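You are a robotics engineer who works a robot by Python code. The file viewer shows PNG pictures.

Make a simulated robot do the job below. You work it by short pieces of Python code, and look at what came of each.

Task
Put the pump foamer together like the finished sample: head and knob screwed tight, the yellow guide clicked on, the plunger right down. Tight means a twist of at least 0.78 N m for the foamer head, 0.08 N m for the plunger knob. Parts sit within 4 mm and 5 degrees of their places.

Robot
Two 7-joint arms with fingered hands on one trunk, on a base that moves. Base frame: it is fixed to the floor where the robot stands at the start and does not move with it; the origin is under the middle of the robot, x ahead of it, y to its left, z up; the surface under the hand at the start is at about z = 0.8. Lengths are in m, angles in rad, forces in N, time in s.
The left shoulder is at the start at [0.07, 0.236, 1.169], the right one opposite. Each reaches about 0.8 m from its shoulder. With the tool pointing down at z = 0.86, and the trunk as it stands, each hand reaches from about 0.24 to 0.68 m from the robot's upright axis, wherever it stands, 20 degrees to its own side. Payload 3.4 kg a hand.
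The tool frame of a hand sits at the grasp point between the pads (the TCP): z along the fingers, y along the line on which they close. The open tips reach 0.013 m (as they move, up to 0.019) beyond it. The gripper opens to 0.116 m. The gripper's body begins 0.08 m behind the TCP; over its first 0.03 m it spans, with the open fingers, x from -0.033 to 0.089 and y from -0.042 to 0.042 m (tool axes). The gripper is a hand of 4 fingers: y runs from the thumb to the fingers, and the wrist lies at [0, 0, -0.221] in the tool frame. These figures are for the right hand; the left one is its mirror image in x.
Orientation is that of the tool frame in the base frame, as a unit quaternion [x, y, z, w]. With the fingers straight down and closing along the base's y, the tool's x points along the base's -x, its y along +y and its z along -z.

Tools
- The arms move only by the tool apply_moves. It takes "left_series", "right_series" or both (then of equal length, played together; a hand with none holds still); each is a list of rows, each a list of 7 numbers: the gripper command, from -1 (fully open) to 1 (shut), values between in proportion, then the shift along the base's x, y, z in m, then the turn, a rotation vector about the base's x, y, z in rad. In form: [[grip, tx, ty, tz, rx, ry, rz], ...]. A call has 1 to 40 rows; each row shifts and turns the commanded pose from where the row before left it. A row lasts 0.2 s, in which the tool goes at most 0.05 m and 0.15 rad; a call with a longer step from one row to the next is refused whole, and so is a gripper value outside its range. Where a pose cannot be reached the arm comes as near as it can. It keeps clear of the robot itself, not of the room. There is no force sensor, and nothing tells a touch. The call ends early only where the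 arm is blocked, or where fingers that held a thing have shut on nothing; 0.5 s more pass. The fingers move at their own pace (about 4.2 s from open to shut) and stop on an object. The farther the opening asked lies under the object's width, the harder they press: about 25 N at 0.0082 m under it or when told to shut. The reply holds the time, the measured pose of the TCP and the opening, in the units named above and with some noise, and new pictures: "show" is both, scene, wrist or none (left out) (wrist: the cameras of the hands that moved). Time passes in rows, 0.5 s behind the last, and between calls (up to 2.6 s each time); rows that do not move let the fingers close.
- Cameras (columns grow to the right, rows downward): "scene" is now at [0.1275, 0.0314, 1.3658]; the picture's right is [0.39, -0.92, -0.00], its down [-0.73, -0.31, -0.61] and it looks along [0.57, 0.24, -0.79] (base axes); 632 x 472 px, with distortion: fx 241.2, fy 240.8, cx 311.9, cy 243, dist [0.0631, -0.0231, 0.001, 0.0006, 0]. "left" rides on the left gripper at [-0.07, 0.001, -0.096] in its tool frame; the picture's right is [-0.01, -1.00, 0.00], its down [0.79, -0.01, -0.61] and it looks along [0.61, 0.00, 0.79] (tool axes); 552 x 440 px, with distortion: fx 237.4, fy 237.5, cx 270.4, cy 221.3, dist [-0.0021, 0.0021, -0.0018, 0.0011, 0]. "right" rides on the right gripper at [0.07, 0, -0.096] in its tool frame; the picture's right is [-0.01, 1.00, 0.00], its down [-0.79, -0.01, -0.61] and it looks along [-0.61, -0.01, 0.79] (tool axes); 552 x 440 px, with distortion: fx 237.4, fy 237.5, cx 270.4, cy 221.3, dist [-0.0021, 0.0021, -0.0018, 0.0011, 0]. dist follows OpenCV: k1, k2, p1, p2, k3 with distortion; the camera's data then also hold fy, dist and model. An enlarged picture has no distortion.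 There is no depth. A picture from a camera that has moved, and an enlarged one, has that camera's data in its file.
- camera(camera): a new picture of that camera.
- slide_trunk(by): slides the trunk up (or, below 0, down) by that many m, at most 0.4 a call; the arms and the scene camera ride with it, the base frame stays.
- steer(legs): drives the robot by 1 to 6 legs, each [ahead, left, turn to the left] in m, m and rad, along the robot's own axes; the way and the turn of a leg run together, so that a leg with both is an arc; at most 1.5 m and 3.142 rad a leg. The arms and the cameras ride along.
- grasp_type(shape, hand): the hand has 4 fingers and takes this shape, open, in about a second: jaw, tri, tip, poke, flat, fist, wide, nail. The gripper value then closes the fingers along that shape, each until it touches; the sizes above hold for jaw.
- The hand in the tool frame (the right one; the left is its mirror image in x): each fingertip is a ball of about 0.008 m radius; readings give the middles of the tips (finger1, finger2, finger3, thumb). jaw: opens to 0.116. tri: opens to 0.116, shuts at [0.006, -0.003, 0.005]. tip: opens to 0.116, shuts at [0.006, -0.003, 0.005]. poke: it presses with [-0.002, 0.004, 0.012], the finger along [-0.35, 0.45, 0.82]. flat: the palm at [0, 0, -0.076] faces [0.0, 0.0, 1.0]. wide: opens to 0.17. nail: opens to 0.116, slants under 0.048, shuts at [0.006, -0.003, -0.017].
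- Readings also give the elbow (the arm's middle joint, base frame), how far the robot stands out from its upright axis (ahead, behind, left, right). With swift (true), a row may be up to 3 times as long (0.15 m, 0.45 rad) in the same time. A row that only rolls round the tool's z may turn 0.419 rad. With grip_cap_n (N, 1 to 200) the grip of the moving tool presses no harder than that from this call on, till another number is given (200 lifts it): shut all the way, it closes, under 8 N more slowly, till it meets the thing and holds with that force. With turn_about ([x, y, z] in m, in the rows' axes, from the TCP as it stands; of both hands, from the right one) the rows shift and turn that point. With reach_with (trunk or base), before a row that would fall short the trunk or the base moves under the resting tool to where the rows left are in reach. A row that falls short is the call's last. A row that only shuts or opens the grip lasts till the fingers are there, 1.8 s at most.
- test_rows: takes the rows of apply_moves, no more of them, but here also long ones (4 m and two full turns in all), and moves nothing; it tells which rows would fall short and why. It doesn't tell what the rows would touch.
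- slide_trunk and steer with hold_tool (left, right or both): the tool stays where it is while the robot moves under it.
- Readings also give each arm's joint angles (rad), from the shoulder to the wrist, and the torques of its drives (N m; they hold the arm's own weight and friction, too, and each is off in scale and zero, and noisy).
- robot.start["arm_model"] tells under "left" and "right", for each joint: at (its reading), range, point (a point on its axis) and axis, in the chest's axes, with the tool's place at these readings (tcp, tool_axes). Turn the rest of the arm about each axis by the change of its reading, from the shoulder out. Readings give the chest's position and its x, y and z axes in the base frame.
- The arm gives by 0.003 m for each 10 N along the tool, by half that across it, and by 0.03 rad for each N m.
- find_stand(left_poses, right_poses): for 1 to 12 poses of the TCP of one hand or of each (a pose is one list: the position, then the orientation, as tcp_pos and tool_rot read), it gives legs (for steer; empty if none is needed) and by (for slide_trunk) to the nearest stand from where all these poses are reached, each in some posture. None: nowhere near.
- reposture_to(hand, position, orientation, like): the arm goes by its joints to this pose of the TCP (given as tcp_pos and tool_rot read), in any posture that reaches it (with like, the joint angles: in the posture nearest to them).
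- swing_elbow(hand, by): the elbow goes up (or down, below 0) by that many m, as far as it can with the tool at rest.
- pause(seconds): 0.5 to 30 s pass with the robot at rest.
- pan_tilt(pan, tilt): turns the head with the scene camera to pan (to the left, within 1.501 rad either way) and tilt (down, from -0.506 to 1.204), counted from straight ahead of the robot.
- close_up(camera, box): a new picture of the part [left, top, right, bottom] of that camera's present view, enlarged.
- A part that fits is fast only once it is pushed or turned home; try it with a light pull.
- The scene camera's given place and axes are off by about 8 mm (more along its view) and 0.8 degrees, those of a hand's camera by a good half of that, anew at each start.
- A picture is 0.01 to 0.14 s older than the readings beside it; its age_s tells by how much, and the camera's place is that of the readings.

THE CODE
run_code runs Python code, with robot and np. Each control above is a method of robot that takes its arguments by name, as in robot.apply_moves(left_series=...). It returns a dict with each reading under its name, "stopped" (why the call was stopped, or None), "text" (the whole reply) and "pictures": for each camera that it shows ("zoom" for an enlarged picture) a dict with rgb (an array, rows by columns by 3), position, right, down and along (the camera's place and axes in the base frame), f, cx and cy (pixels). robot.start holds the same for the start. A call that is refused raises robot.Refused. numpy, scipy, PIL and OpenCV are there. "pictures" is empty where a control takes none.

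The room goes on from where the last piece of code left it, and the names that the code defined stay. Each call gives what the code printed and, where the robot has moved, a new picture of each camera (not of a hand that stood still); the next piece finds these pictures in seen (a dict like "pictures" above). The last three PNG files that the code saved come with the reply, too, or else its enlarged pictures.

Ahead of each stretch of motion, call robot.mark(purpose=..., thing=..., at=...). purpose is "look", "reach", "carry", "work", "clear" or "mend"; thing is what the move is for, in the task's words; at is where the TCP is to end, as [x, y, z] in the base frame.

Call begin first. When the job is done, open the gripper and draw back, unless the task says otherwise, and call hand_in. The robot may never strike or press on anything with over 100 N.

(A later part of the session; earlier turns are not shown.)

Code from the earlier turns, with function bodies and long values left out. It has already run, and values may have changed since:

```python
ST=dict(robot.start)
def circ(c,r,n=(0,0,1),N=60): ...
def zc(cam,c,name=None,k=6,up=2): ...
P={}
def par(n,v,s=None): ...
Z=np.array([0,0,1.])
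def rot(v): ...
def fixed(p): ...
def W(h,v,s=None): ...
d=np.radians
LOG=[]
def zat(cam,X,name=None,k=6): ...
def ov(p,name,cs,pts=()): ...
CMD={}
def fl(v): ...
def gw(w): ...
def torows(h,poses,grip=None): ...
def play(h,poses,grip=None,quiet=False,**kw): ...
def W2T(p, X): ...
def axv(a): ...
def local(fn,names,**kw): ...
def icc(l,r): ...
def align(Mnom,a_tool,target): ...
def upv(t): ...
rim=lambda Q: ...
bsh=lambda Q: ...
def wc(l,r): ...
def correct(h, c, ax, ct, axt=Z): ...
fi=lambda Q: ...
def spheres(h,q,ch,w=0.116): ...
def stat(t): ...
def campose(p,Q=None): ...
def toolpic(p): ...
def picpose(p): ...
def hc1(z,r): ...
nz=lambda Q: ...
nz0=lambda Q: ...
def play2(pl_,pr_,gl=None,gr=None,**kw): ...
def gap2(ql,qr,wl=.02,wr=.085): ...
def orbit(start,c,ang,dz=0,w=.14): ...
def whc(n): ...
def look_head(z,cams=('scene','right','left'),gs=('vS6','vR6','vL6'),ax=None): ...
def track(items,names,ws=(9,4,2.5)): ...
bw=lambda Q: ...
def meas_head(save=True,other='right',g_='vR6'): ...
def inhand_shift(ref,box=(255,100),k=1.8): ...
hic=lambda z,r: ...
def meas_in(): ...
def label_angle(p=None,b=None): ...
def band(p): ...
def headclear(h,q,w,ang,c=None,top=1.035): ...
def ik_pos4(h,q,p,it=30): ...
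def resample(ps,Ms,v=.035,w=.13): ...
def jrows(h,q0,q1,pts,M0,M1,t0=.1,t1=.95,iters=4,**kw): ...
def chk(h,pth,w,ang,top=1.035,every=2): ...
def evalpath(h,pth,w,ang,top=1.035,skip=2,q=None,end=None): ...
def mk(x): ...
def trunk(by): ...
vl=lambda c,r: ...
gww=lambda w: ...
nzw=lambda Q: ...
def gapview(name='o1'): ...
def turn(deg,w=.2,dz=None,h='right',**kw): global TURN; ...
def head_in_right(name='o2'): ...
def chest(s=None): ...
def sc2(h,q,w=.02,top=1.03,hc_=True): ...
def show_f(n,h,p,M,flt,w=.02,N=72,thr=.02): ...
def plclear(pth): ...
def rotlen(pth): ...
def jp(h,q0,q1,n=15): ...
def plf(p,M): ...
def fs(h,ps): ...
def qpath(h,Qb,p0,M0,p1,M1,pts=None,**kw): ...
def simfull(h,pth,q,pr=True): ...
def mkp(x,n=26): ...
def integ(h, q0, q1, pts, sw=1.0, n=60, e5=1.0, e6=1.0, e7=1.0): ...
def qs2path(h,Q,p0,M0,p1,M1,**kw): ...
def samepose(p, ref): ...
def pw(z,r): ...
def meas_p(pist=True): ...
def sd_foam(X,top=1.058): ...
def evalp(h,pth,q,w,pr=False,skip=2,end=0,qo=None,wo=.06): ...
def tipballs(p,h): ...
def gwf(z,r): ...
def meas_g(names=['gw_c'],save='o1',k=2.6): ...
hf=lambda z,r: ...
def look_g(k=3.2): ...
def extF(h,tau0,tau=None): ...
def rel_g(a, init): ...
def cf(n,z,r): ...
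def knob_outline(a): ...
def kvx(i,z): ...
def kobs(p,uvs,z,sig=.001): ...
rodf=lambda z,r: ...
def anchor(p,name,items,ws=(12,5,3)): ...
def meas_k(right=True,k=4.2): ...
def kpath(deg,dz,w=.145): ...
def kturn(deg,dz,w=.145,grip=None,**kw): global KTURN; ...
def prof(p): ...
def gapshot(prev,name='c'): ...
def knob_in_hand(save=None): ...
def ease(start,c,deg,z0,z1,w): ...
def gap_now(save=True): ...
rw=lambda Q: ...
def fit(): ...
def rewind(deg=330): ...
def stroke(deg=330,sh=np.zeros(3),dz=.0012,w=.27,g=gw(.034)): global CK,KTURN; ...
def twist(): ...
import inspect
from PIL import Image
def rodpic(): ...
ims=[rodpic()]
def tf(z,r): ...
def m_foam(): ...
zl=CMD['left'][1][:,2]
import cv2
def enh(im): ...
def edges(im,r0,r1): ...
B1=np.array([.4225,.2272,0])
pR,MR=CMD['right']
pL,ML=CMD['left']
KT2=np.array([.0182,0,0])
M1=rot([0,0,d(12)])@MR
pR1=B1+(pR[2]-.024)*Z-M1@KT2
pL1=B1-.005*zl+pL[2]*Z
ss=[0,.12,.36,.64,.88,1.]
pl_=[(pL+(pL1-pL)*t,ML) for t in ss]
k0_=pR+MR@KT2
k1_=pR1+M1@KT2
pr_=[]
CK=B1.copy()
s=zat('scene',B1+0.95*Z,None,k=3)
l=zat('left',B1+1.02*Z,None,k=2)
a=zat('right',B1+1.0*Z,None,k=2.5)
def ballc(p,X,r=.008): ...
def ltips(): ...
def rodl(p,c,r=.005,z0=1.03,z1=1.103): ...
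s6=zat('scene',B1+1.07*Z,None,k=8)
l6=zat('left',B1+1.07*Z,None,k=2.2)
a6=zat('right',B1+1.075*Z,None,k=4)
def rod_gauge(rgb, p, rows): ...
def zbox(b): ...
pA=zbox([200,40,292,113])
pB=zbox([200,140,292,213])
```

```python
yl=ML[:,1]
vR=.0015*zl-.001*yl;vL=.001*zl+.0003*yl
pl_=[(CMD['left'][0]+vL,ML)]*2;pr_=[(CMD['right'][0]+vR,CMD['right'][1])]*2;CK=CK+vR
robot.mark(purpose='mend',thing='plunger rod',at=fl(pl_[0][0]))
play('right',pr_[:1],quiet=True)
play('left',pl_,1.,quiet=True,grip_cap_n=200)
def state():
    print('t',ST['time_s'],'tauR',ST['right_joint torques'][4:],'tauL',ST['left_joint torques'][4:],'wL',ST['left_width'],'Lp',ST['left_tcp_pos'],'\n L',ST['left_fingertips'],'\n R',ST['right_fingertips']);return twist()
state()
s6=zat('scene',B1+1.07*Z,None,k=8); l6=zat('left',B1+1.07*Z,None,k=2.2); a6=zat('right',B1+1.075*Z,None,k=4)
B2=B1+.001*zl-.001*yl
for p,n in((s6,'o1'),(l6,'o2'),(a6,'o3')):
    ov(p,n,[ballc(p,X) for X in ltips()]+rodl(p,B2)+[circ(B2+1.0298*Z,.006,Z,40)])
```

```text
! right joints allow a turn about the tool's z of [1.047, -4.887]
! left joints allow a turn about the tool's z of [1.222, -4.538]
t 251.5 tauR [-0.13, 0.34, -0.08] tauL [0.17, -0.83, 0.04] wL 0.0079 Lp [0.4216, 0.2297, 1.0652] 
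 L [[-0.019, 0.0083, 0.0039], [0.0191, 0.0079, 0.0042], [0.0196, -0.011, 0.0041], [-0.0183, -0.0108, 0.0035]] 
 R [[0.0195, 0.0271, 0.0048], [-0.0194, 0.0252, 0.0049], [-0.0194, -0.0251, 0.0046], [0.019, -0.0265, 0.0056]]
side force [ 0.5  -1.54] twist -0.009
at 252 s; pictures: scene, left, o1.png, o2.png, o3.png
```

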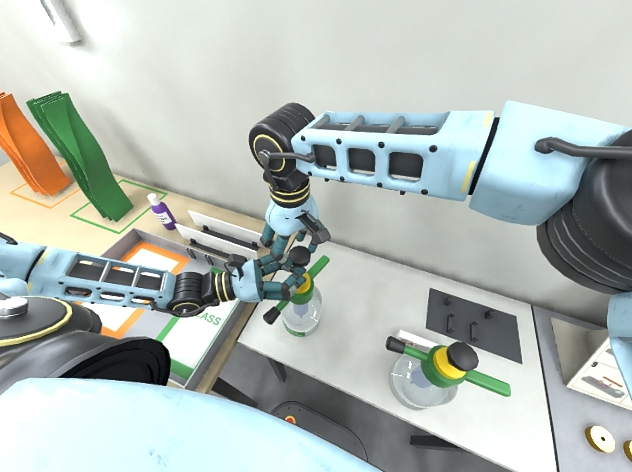

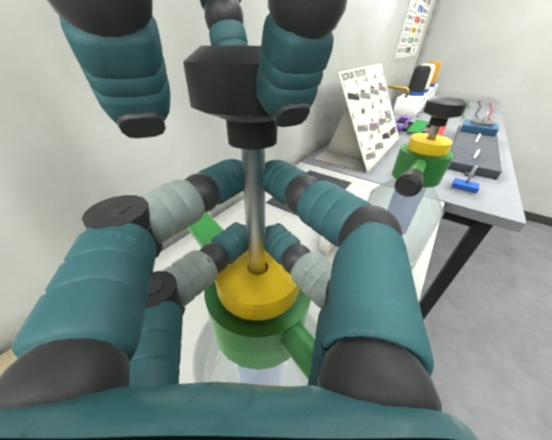

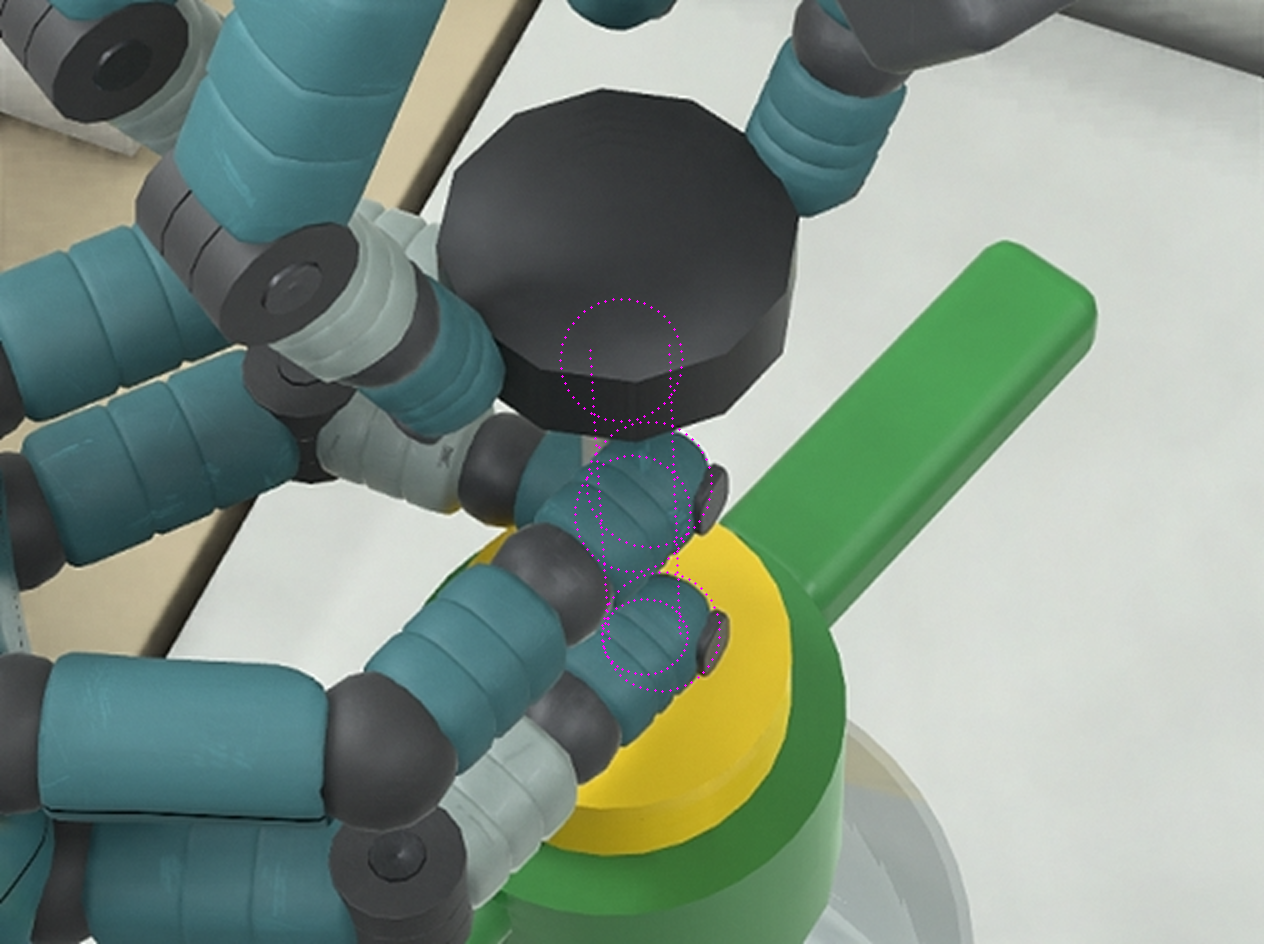

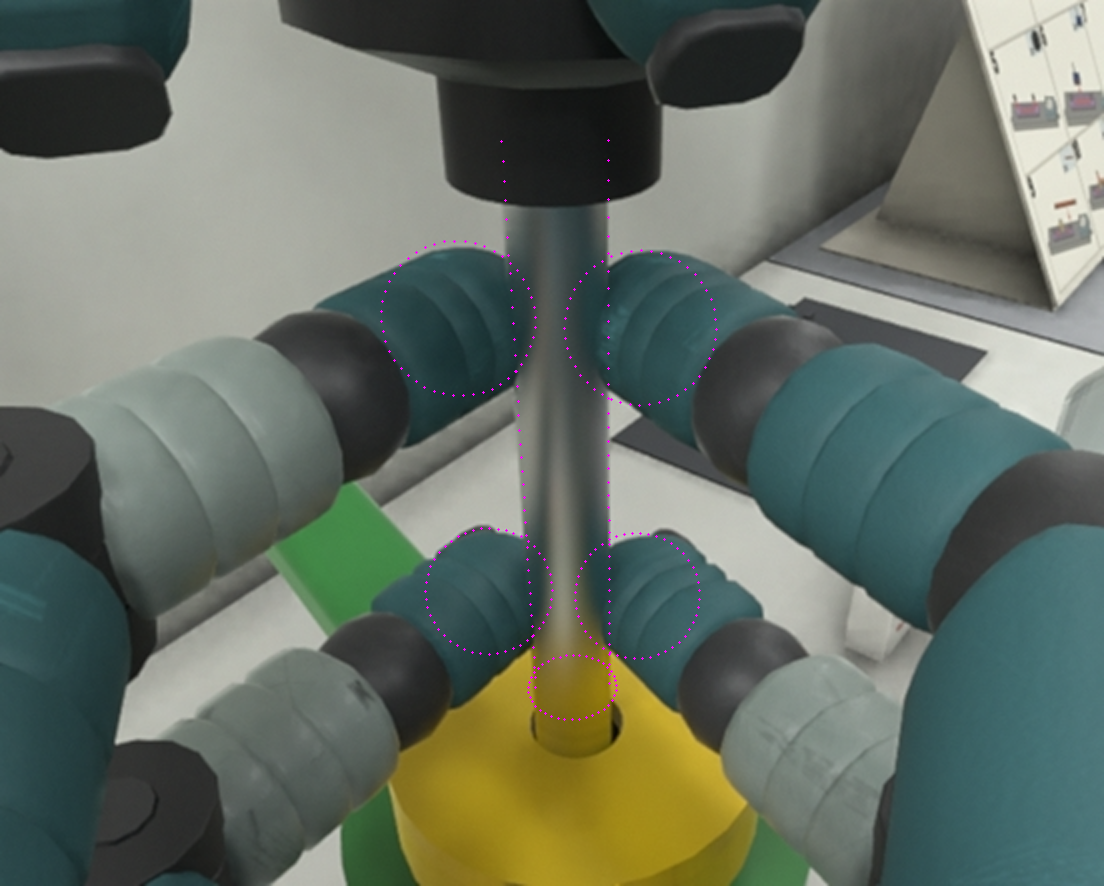

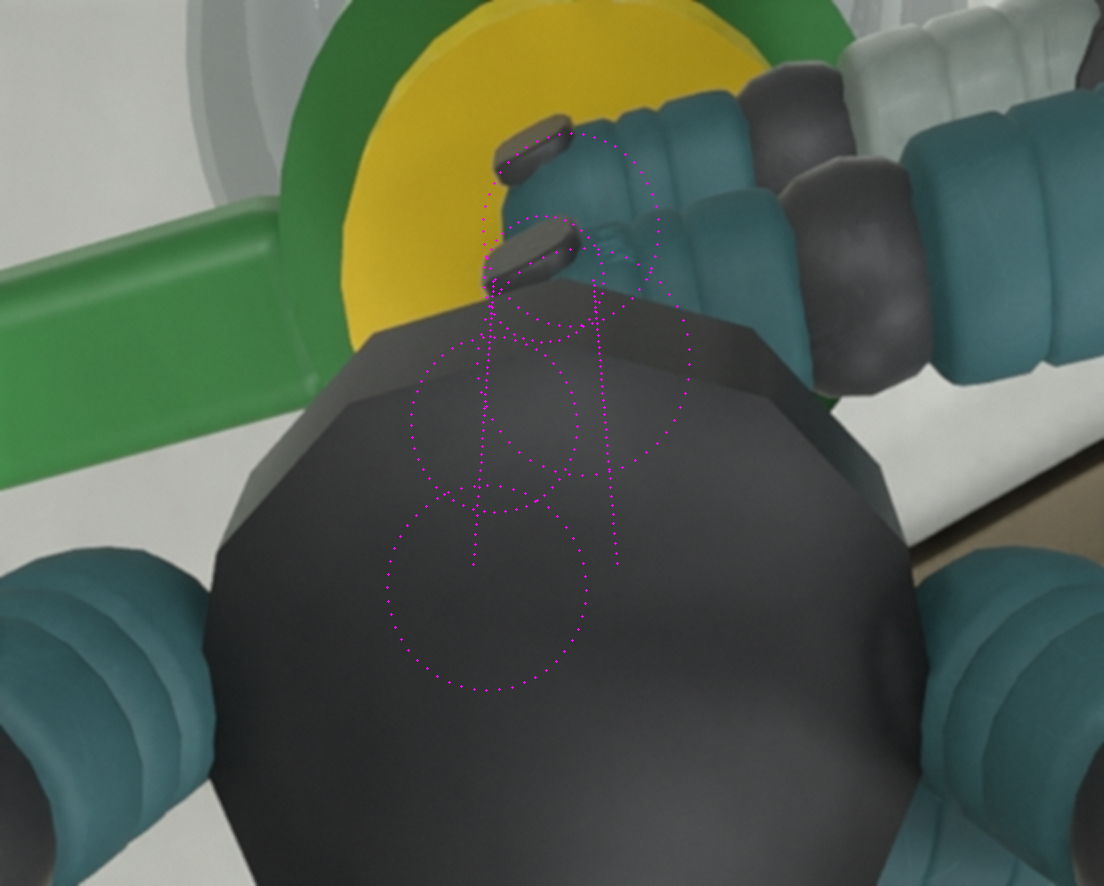

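```python
def fit_foam(c0,t0,show_=True):
    par('Tc',c0,.02); par('Tt',t0,.1)
    s=zat('scene',c0-.06*Z,None,k=3); l=zat('left',c0+.007*Z,None,k=2); a=zat('right',c0-.013*Z,None,k=2.5)
    items=[(l,tf(.002,.0249),[(-160,-20)],.001),(l,tf(0,.0329),[(-170,-10)],.001),(l,tf(.0165,.0249),[(-170,-10)],.001),
    (a,tf(.002,.0249),[(80,170)],.002),(a,tf(0,.0329),[(60,160)],.002),(a,tf(-.083,.0552),[(140,200)],.003),
    (s,tf(-.2126,.054),[(-160,-20)],.002),(s,tf(-.04,.033),[(-150,-30)],.002),(s,tf(-.083,.0552),[(-10,40)],.002),(s,tf(.0165,.025),[(-10,40)],.002)]
    print(track(items,['Tc','Tt'],(16,9,4)),P['Tc'],P['Tt'],np.degrees(np.linalg.norm(P['Tt'])))
    u=upv(P['Tt']);b=P['Tc']-.2126*u;print('bottom',b,'moved',np.linalg.norm(b[:2]-P['b0']),'guide in left tool',W2T(l,P['Tc']+.0165*u))
    if show_: ov(s,'o1',m_foam());ov(l,'o2',m_foam());ov(a,'o3',m_foam())
fit_foam(B2-.005*zl+1.0133*Z,(.025*zl)[:2]);print(knob_in_hand(),P['kw_c'])
```

```text
1.42 [0.4189 0.2283 1.0098] [-0.0049 -0.0251] 1.4647292611079692
bottom [0.42   0.2336 0.7973] moved 0.039233778412809735 guide in left tool [ 0.0393 -0.0018  0.0005]
knob in tool [0.0177 0.0009 0.0278] flat turned cw by 13.5 deg amp 0.0003 0.89
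(array([0.0177, 0.0009, 0.0278]), np.float64(13.49965500231829)) [0.4214 0.2262 1.1011]
at 252 s; pictures: o1.png, o2.png, o3.png
```

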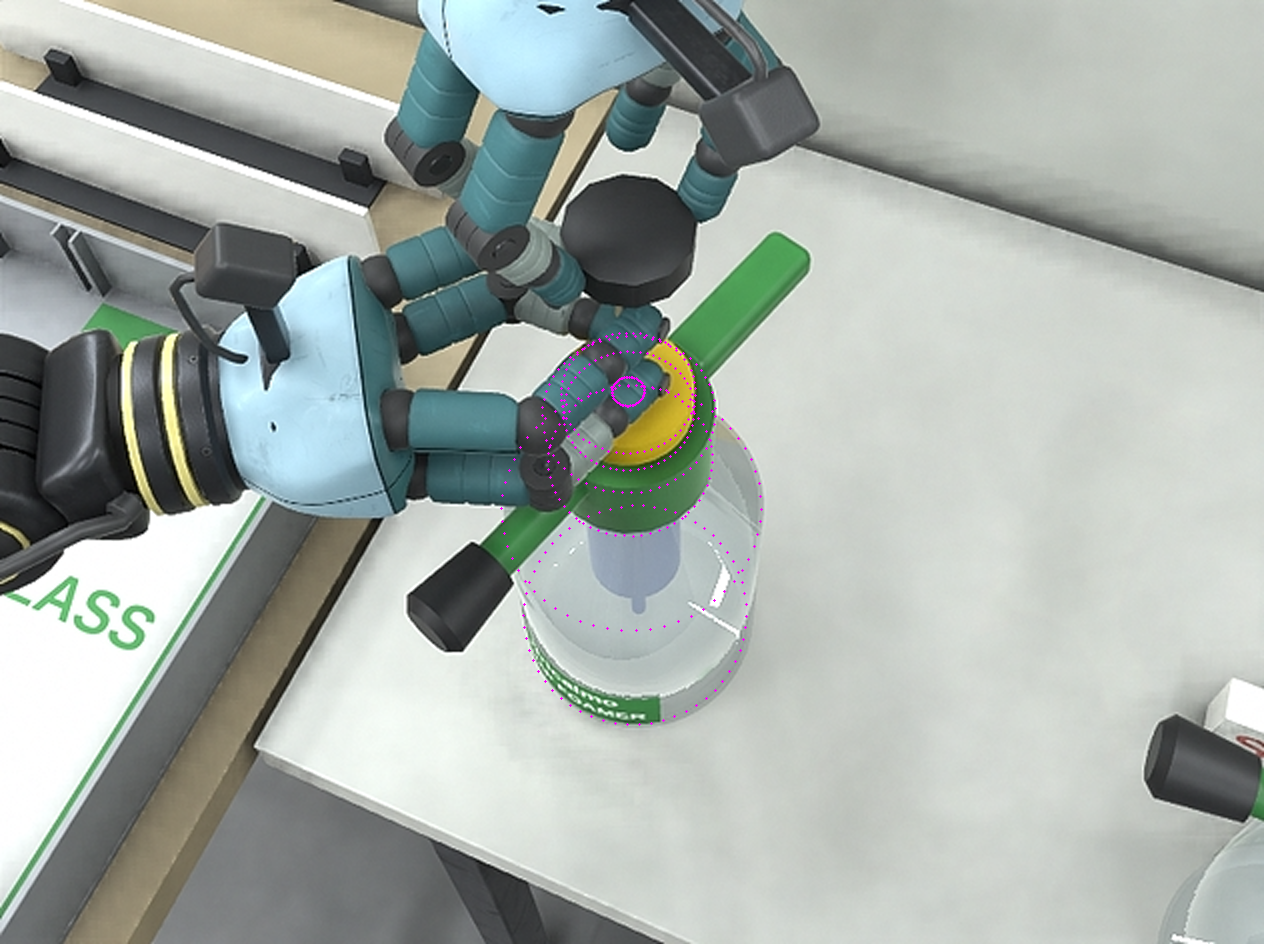

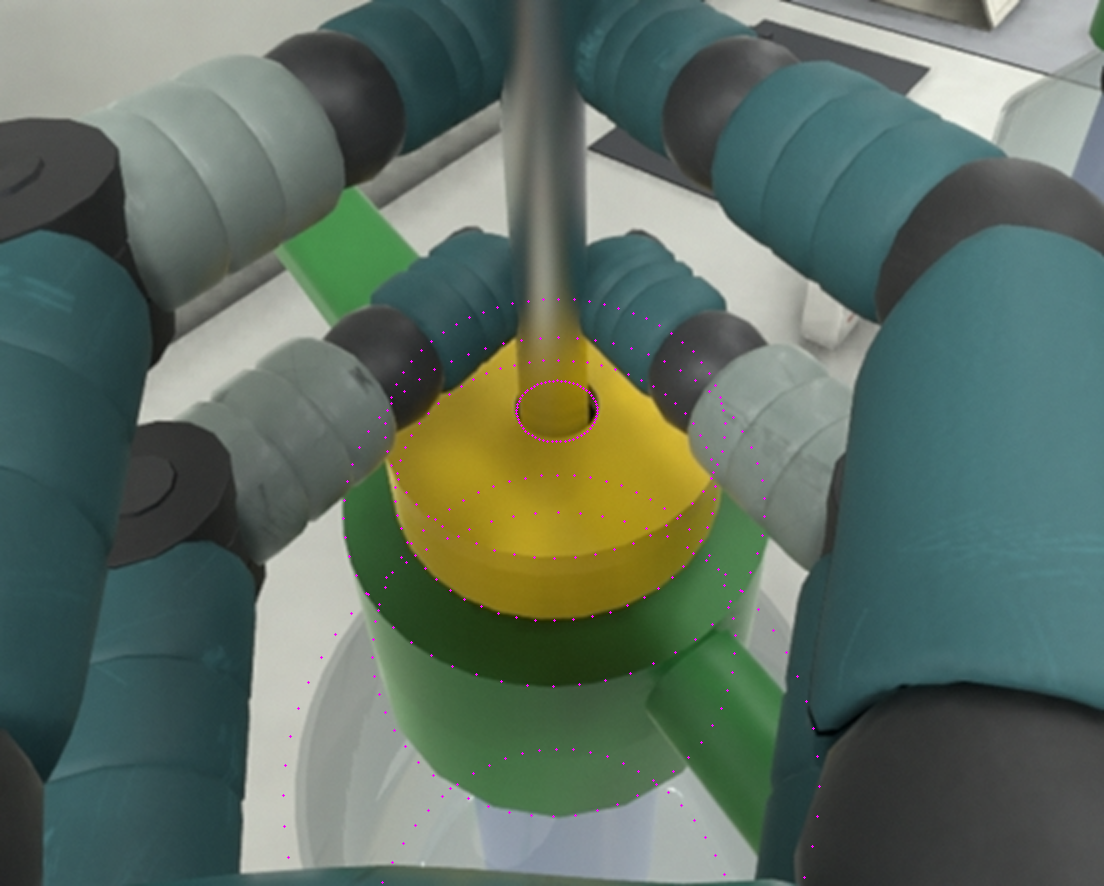

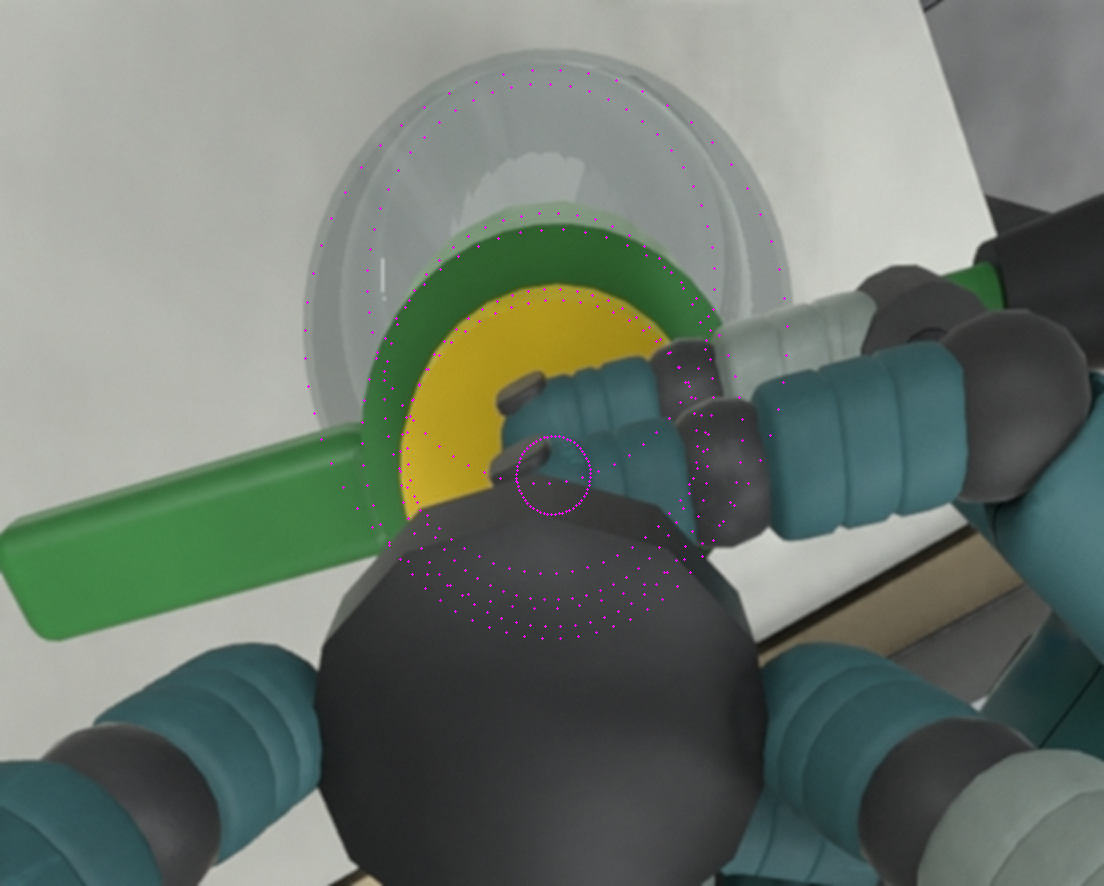

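```python
p1=zc('left',(253,180),None,6);p2=zc('left',(255,245),None,6)
Image.fromarray(enh(p1['rgb'])).save('o1.png');Image.fromarray(enh(p2['rgb'])).save('o2.png')
for L_ in LOG[-82:]:
    if 'right_joint angles' not in L_: continue
    if L_['right_width']<.012: print(L_['time_s'],'R',L_['right_width'],L_['right_fingertips'])
    if L_['left_width']<.012: print(L_['time_s'],'L',L_['left_width'],L_['left_fingertips'])
```

```text
120.7 R 0.0062 [[0.0191, 0.0113, 0.0045], [-0.0186, 0.0107, 0.0039], [-0.0186, -0.0104, 0.0052], [0.0185, -0.0099, 0.0033]]
122.6 R 0.0065 [[0.0191, 0.0113, 0.0045], [-0.0186, 0.0107, 0.0039], [-0.0195, -0.0086, 0.0049], [0.0185, -0.0099, 0.0033]]
126.3 R 0.0066 [[0.0184, 0.0107, 0.0046], [-0.0186, 0.0107, 0.0039], [-0.0195, -0.0086, 0.0049], [0.0185, -0.0099, 0.0033]]
129.3 R 0.0066 [[0.0184, 0.0107, 0.0046], [-0.0186, 0.0107, 0.0039], [-0.0195, -0.0086, 0.0049], [0.0185, -0.0099, 0.0033]]
130.2 R 0.0066 [[0.0184, 0.0107, 0.0046], [-0.0186, 0.0107, 0.0039], [-0.0195, -0.0086, 0.0049], [0.0185, -0.0099, 0.0033]]
132.7 R 0.0066 [[0.0184, 0.0107, 0.0046], [-0.0186, 0.0107, 0.0039], [-0.0195, -0.0086, 0.0049], [0.0185, -0.0099, 0.0033]]
134.8 R 0.007 [[0.0184, 0.0107, 0.0046], [-0.0186, 0.0107, 0.0039], [-0.0192, -0.0103, 0.0051], [0.0185, -0.0099, 0.0033]]
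208.2 L 0.0054 [[-0.0191, 0.0112, 0.0052], [0.0186, 0.0107, 0.0042], [0.0189, -0.0101, 0.0039], [-0.0188, -0.0104, 0.0041]]
209.0 L 0.0056 [[-0.0191, 0.0112, 0.0052], [0.0186, 0.0107, 0.0042], [0.0189, -0.0101, 0.0039], [-0.0188, -0.0104, 0.0041]]
210.1 L 0.0057 [[-0.0191, 0.0112, 0.0052], [0.0186, 0.0107, 0.0042], [0.0189, -0.0101, 0.0039], [-0.019, -0.0092, 0.0037]]
213.9 L 0.0057 [[-0.0191, 0.0112, 0.0052], [0.0186, 0.0107, 0.0042], [0.0189, -0.0101, 0.0039], [-0.019, -0.0092, 0.0037]]
214.8 L 0.0054 [[-0.0191, 0.0112, 0.0052], [0.0186, 0.0107, 0.0042], [0.0189, -0.0101, 0.0039], [-0.0189, -0.0101, 0.0037]]
220.0 L 0.0054 [[-0.0191, 0.0112, 0.0052], [0.0186, 0.0107, 0.0042], [0.0189, -0.0101, 0.0039], [-0.0189, -0.0101, 0.0037]]
221.1 L 0.0054 [[-0.0191, 0.0112, 0.0052], [0.0186, 0.0107, 0.0042], [0.0189, -0.0101, 0.0039], [-0.0189, -0.0101, 0.0037]]
224.2 L 0.0054 [[-0.0191, 0.0112, 0.0052], [0.0186, 0.0107, 0.0042], [0.0189, -0.0101, 0.0039], [-0.0189, -0.0101, 0.0037]]
225.8 L 0.0059 [[-0.0192, 0.0099, 0.0037], [0.0186, 0.0107, 0.0042], [0.0189, -0.0101, 0.0039], [-0.0189, -0.0101, 0.0037]]
230.2 L 0.0061 [[-0.0192, 0.0099, 0.0037], [0.0186, 0.0107, 0.0042], [0.0189, -0.0101, 0.0039], [-0.0189, -0.0101, 0.0037]]
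231.4 L 0.0062 [[-0.0192, 0.0099, 0.0037], [0.0186, 0.0107, 0.0042], [0.0189, -0.0101, 0.0039], [-0.0189, -0.0101, 0.0037]]
234.6 L 0.0062 [[-0.0192, 0.0099, 0.0037], [0.0186, 0.0107, 0.0042], [0.0189, -0.0101, 0.0039], [-0.0189, -0.0101, 0.0037]]
236.4 L 0.0062 [[-0.0192, 0.0099, 0.0037], [0.0186, 0.0107, 0.0042], [0.0189, -0.0101, 0.0039], [-0.0189, -0.0101, 0.0037]]
239.3 L 0.0062 [[-0.0192, 0.0099, 0.0037], [0.0186, 0.0107, 0.0042], [0.0189, -0.0101, 0.0039], [-0.0189, -0.0101, 0.0037]]
240.1 L 0.0057 [[-0.0192, 0.0099, 0.0037], [0.0185, 0.0102, 0.0042], [0.0192, -0.0098, 0.0038], [-0.0189, -0.0101, 0.0037]]
241.5 L 0.0057 [[-0.0192, 0.0099, 0.0037], [0.0185, 0.0102, 0.0042], [0.0192, -0.0098, 0.0038], [-0.0193, -0.0087, 0.003]]
242.9 L 0.0057 [[-0.0192, 0.0099, 0.0037], [0.0185, 0.0102, 0.0042], [0.0192, -0.0098, 0.0038], [-0.0193, -0.0087, 0.003]]
244.3 L 0.0057 [[-0.0192, 0.0099, 0.0037], [0.0185, 0.0102, 0.0042], [0.0192, -0.0098, 0.0038], [-0.0193, -0.0087, 0.003]]
245.7 L 0.0057 [[-0.0192, 0.0099, 0.0037], [0.019, 0.0115, 0.0038], [0.0192, -0.0098, 0.0038], [-0.0193, -0.0087, 0.003]]
247.1 L 0.0025 [[-0.0192, 0.0029, 0.0012], [0.0184, 0.0028, 0.0011], [0.0193, -0.0022, 0.0012], [-0.0198, -0.004, 0.0018]]
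251.5 L 0.0079 [[-0.019, 0.0083, 0.0039], [0.0191, 0.0079, 0.0042], [0.0196, -0.011, 0.0041], [-0.0183, -0.0108, 0.0035]]
at 252 s; pictures: o1.png, o2.png
```

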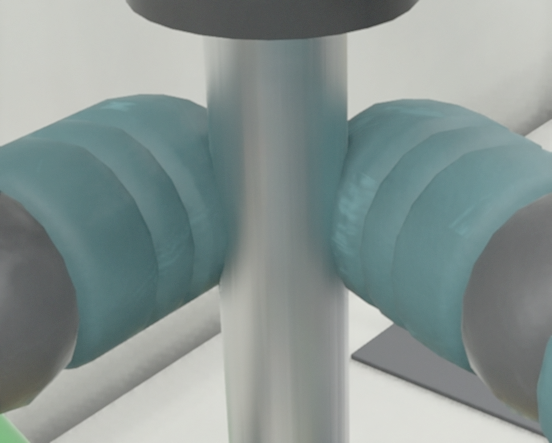

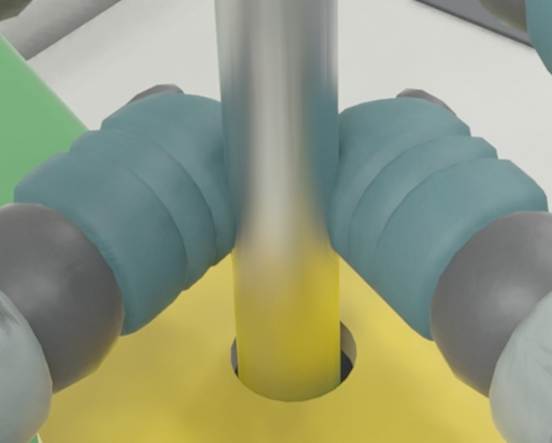

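```python
pL2=CMD['left'][0]-.0035*zl-.0012*yl
robot.mark(purpose='mend',thing='plunger rod',at=fl(pL2))
play('left',[CMD['left'],(pL2,ML)],gw(.016),quiet=True)
state()
def look3(c):
    s6=zat('scene',B1+1.07*Z,None,k=8); l6=zat('left',B1+1.07*Z,None,k=2.2); a6=zat('right',B1+1.075*Z,None,k=4)
    for p,n in((s6,'o1'),(l6,'o2'),(a6,'o3')):
        ov(p,n,[ballc(p,X) for X in ltips()]+rodl(p,c)+[circ(c+1.0298*Z,.006,Z,40)])
def guide_in_left(c0):
    l=zat('left',c0+1.025*Z,None,k=2.4);par('Uc',c0[:2],.02)
    uf=lambda z,r:(lambda Q:(np.r_[Q['Uc'],1.0133+z],Z,r))
    e=track([(l,uf(.002,.0249),[(-160,-20)],.001),(l,uf(0,.0329),[(-170,-10)],.001),(l,uf(.0165,.0249),[(-170,-10)],.001)],['Uc'],(20,10,4))
    c=np.r_[P['Uc'],0];print('guide',e,c,'in left tool',W2T(l,c+1.0298*Z));return c
B3=guide_in_left(B1-.002*zl);look3(B3)
```

```text
! left joints allow a turn about the tool's z of [1.222, -4.538]
t 253.2 tauR [0.0, 0.07, -0.1] tauL [-0.07, -0.93, 0.02] wL 0.0161 Lp [0.4176, 0.2311, 1.0655] 
 L [[-0.0197, 0.0164, 0.0037], [0.0189, 0.0155, 0.0042], [0.0193, -0.0153, 0.0038], [-0.0191, -0.0158, 0.0049]] 
 R [[0.0195, 0.0271, 0.0048], [-0.0194, 0.0252, 0.0049], [-0.0194, -0.0251, 0.0046], [0.0183, -0.027, 0.0044]]
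side force [-0.26 -0.43] twist -0.048
guide 1.2 [0.418  0.2274 0.    ] in left tool [ 0.035  -0.001   0.0023]
at 253 s; pictures: scene, left, o1.png, o2.png, o3.png
```

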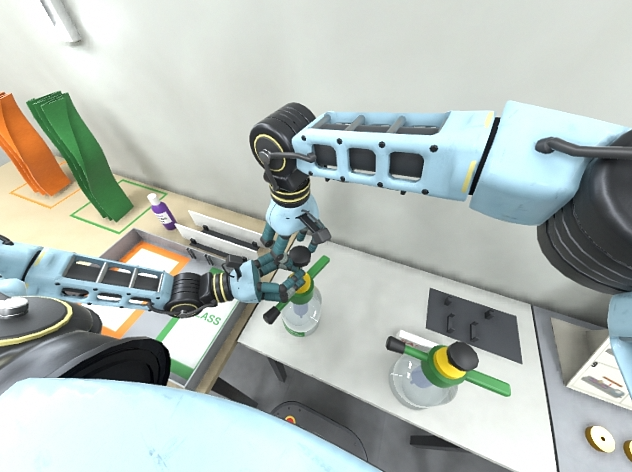

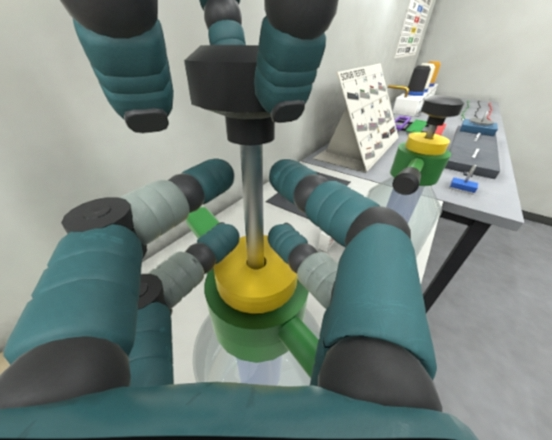

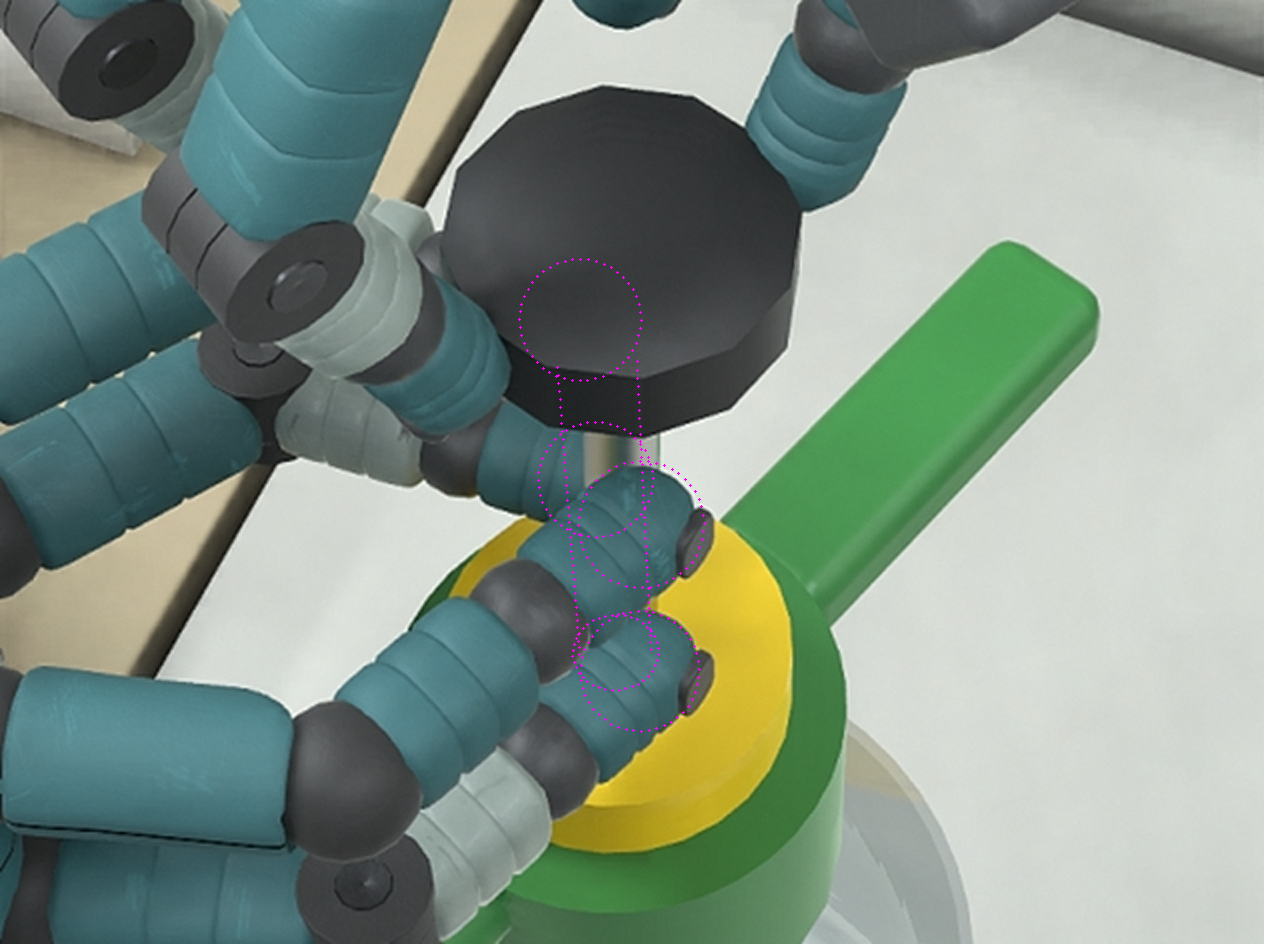

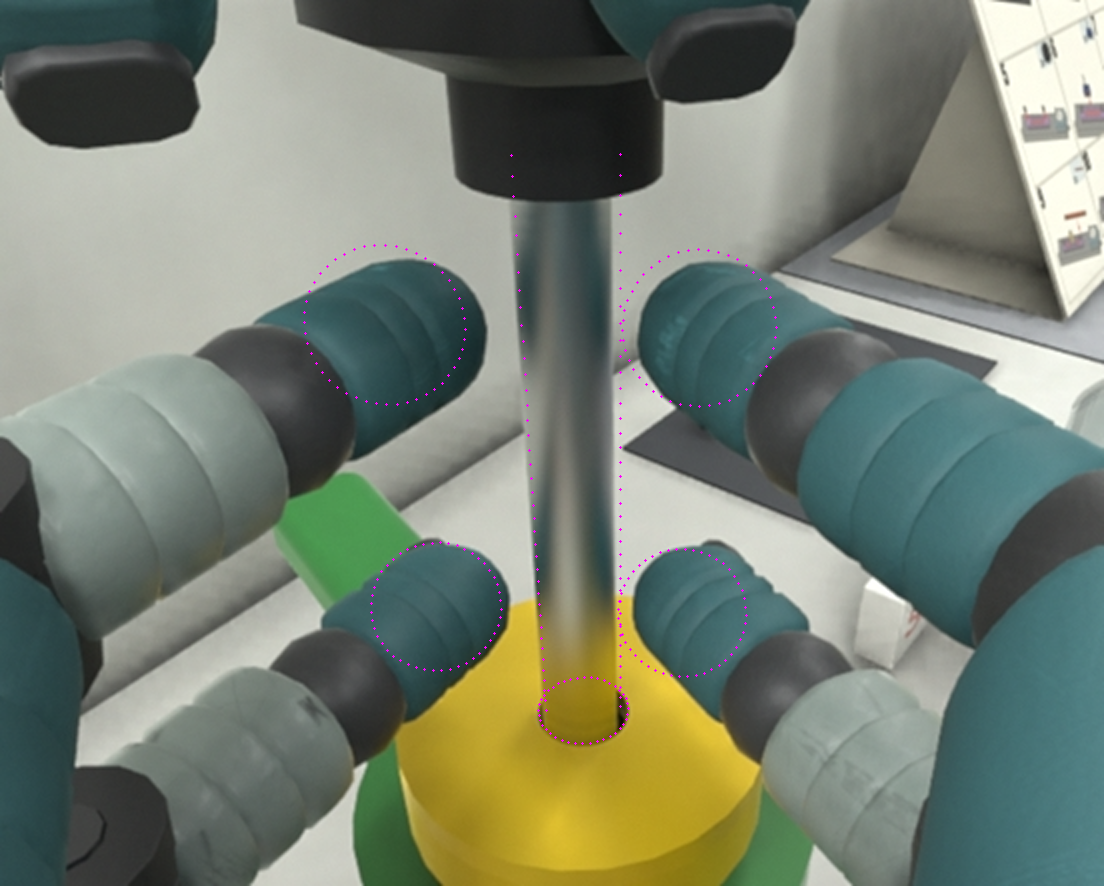

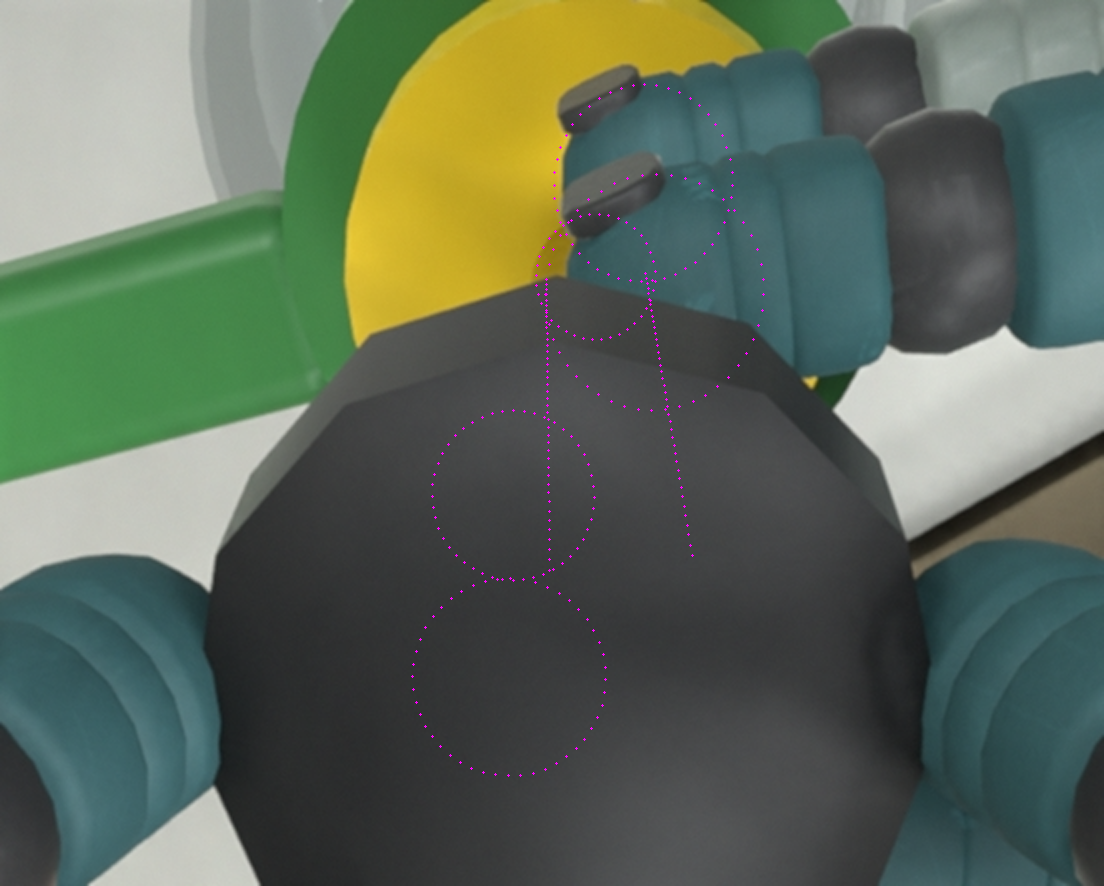

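```python
robot.mark(purpose='mend',thing='plunger rod',at=fl(CMD['left'][0]))
play('left',[CMD['left']],1.,quiet=True,grip_cap_n=7.5)
state();B4=guide_in_left(B3)
gz=W2T(zat('left',B3+1.025*Z,None,k=2.4),B4+1.0298*Z)[2]
if .0005<gz<.005:
    play('left',[CMD['left']],1.,quiet=True,grip_cap_n=200)
    state();B4=guide_in_left(B3)
look3(B4)
```

```text
! left joints allow a turn about the tool's z of [1.222, -4.538]
t 254.8 tauR [0.14, 0.11, -0.06] tauL [0.16, -0.88, -0.02] wL 0.0054 Lp [0.4174, 0.2308, 1.0657] 
 L [[-0.019, 0.0099, 0.0054], [0.0185, 0.0112, 0.0041], [0.0194, -0.0098, 0.004], [-0.0193, -0.0104, 0.0053]] 
 R [[0.0195, 0.0271, 0.0048], [-0.0194, 0.0252, 0.0049], [-0.0194, -0.0251, 0.0046], [0.0183, -0.027, 0.0044]]
side force [-0.83 -0.69] twist -0.017
guide 0.7 [0.4185 0.2274 0.    ] in left tool [ 0.0352 -0.0004  0.0026]
! left joints allow a turn about the tool's z of [1.222, -4.538]
t 255.5 tauR [0.19, 0.07, -0.08] tauL [0.15, -0.85, 0.02] wL 0.0064 Lp [0.4174, 0.2309, 1.0657] 
 L [[-0.0195, 0.0101, 0.0042], [0.0185, 0.0103, 0.0044], [0.0191, -0.0085, 0.0046], [-0.0187, -0.0088, 0.0035]] 
 R [[0.0195, 0.0271, 0.0048], [-0.0194, 0.0252, 0.0049], [-0.0194, -0.0251, 0.0046], [0.0183, -0.027, 0.0044]]
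side force [-1.09 -0.54] twist -0.042
guide 0.71 [0.4186 0.2274 0.    ] in left tool [ 0.0352 -0.0004  0.0027]
at 256 s; pictures: scene, left, o1.png, o2.png, o3.png
```

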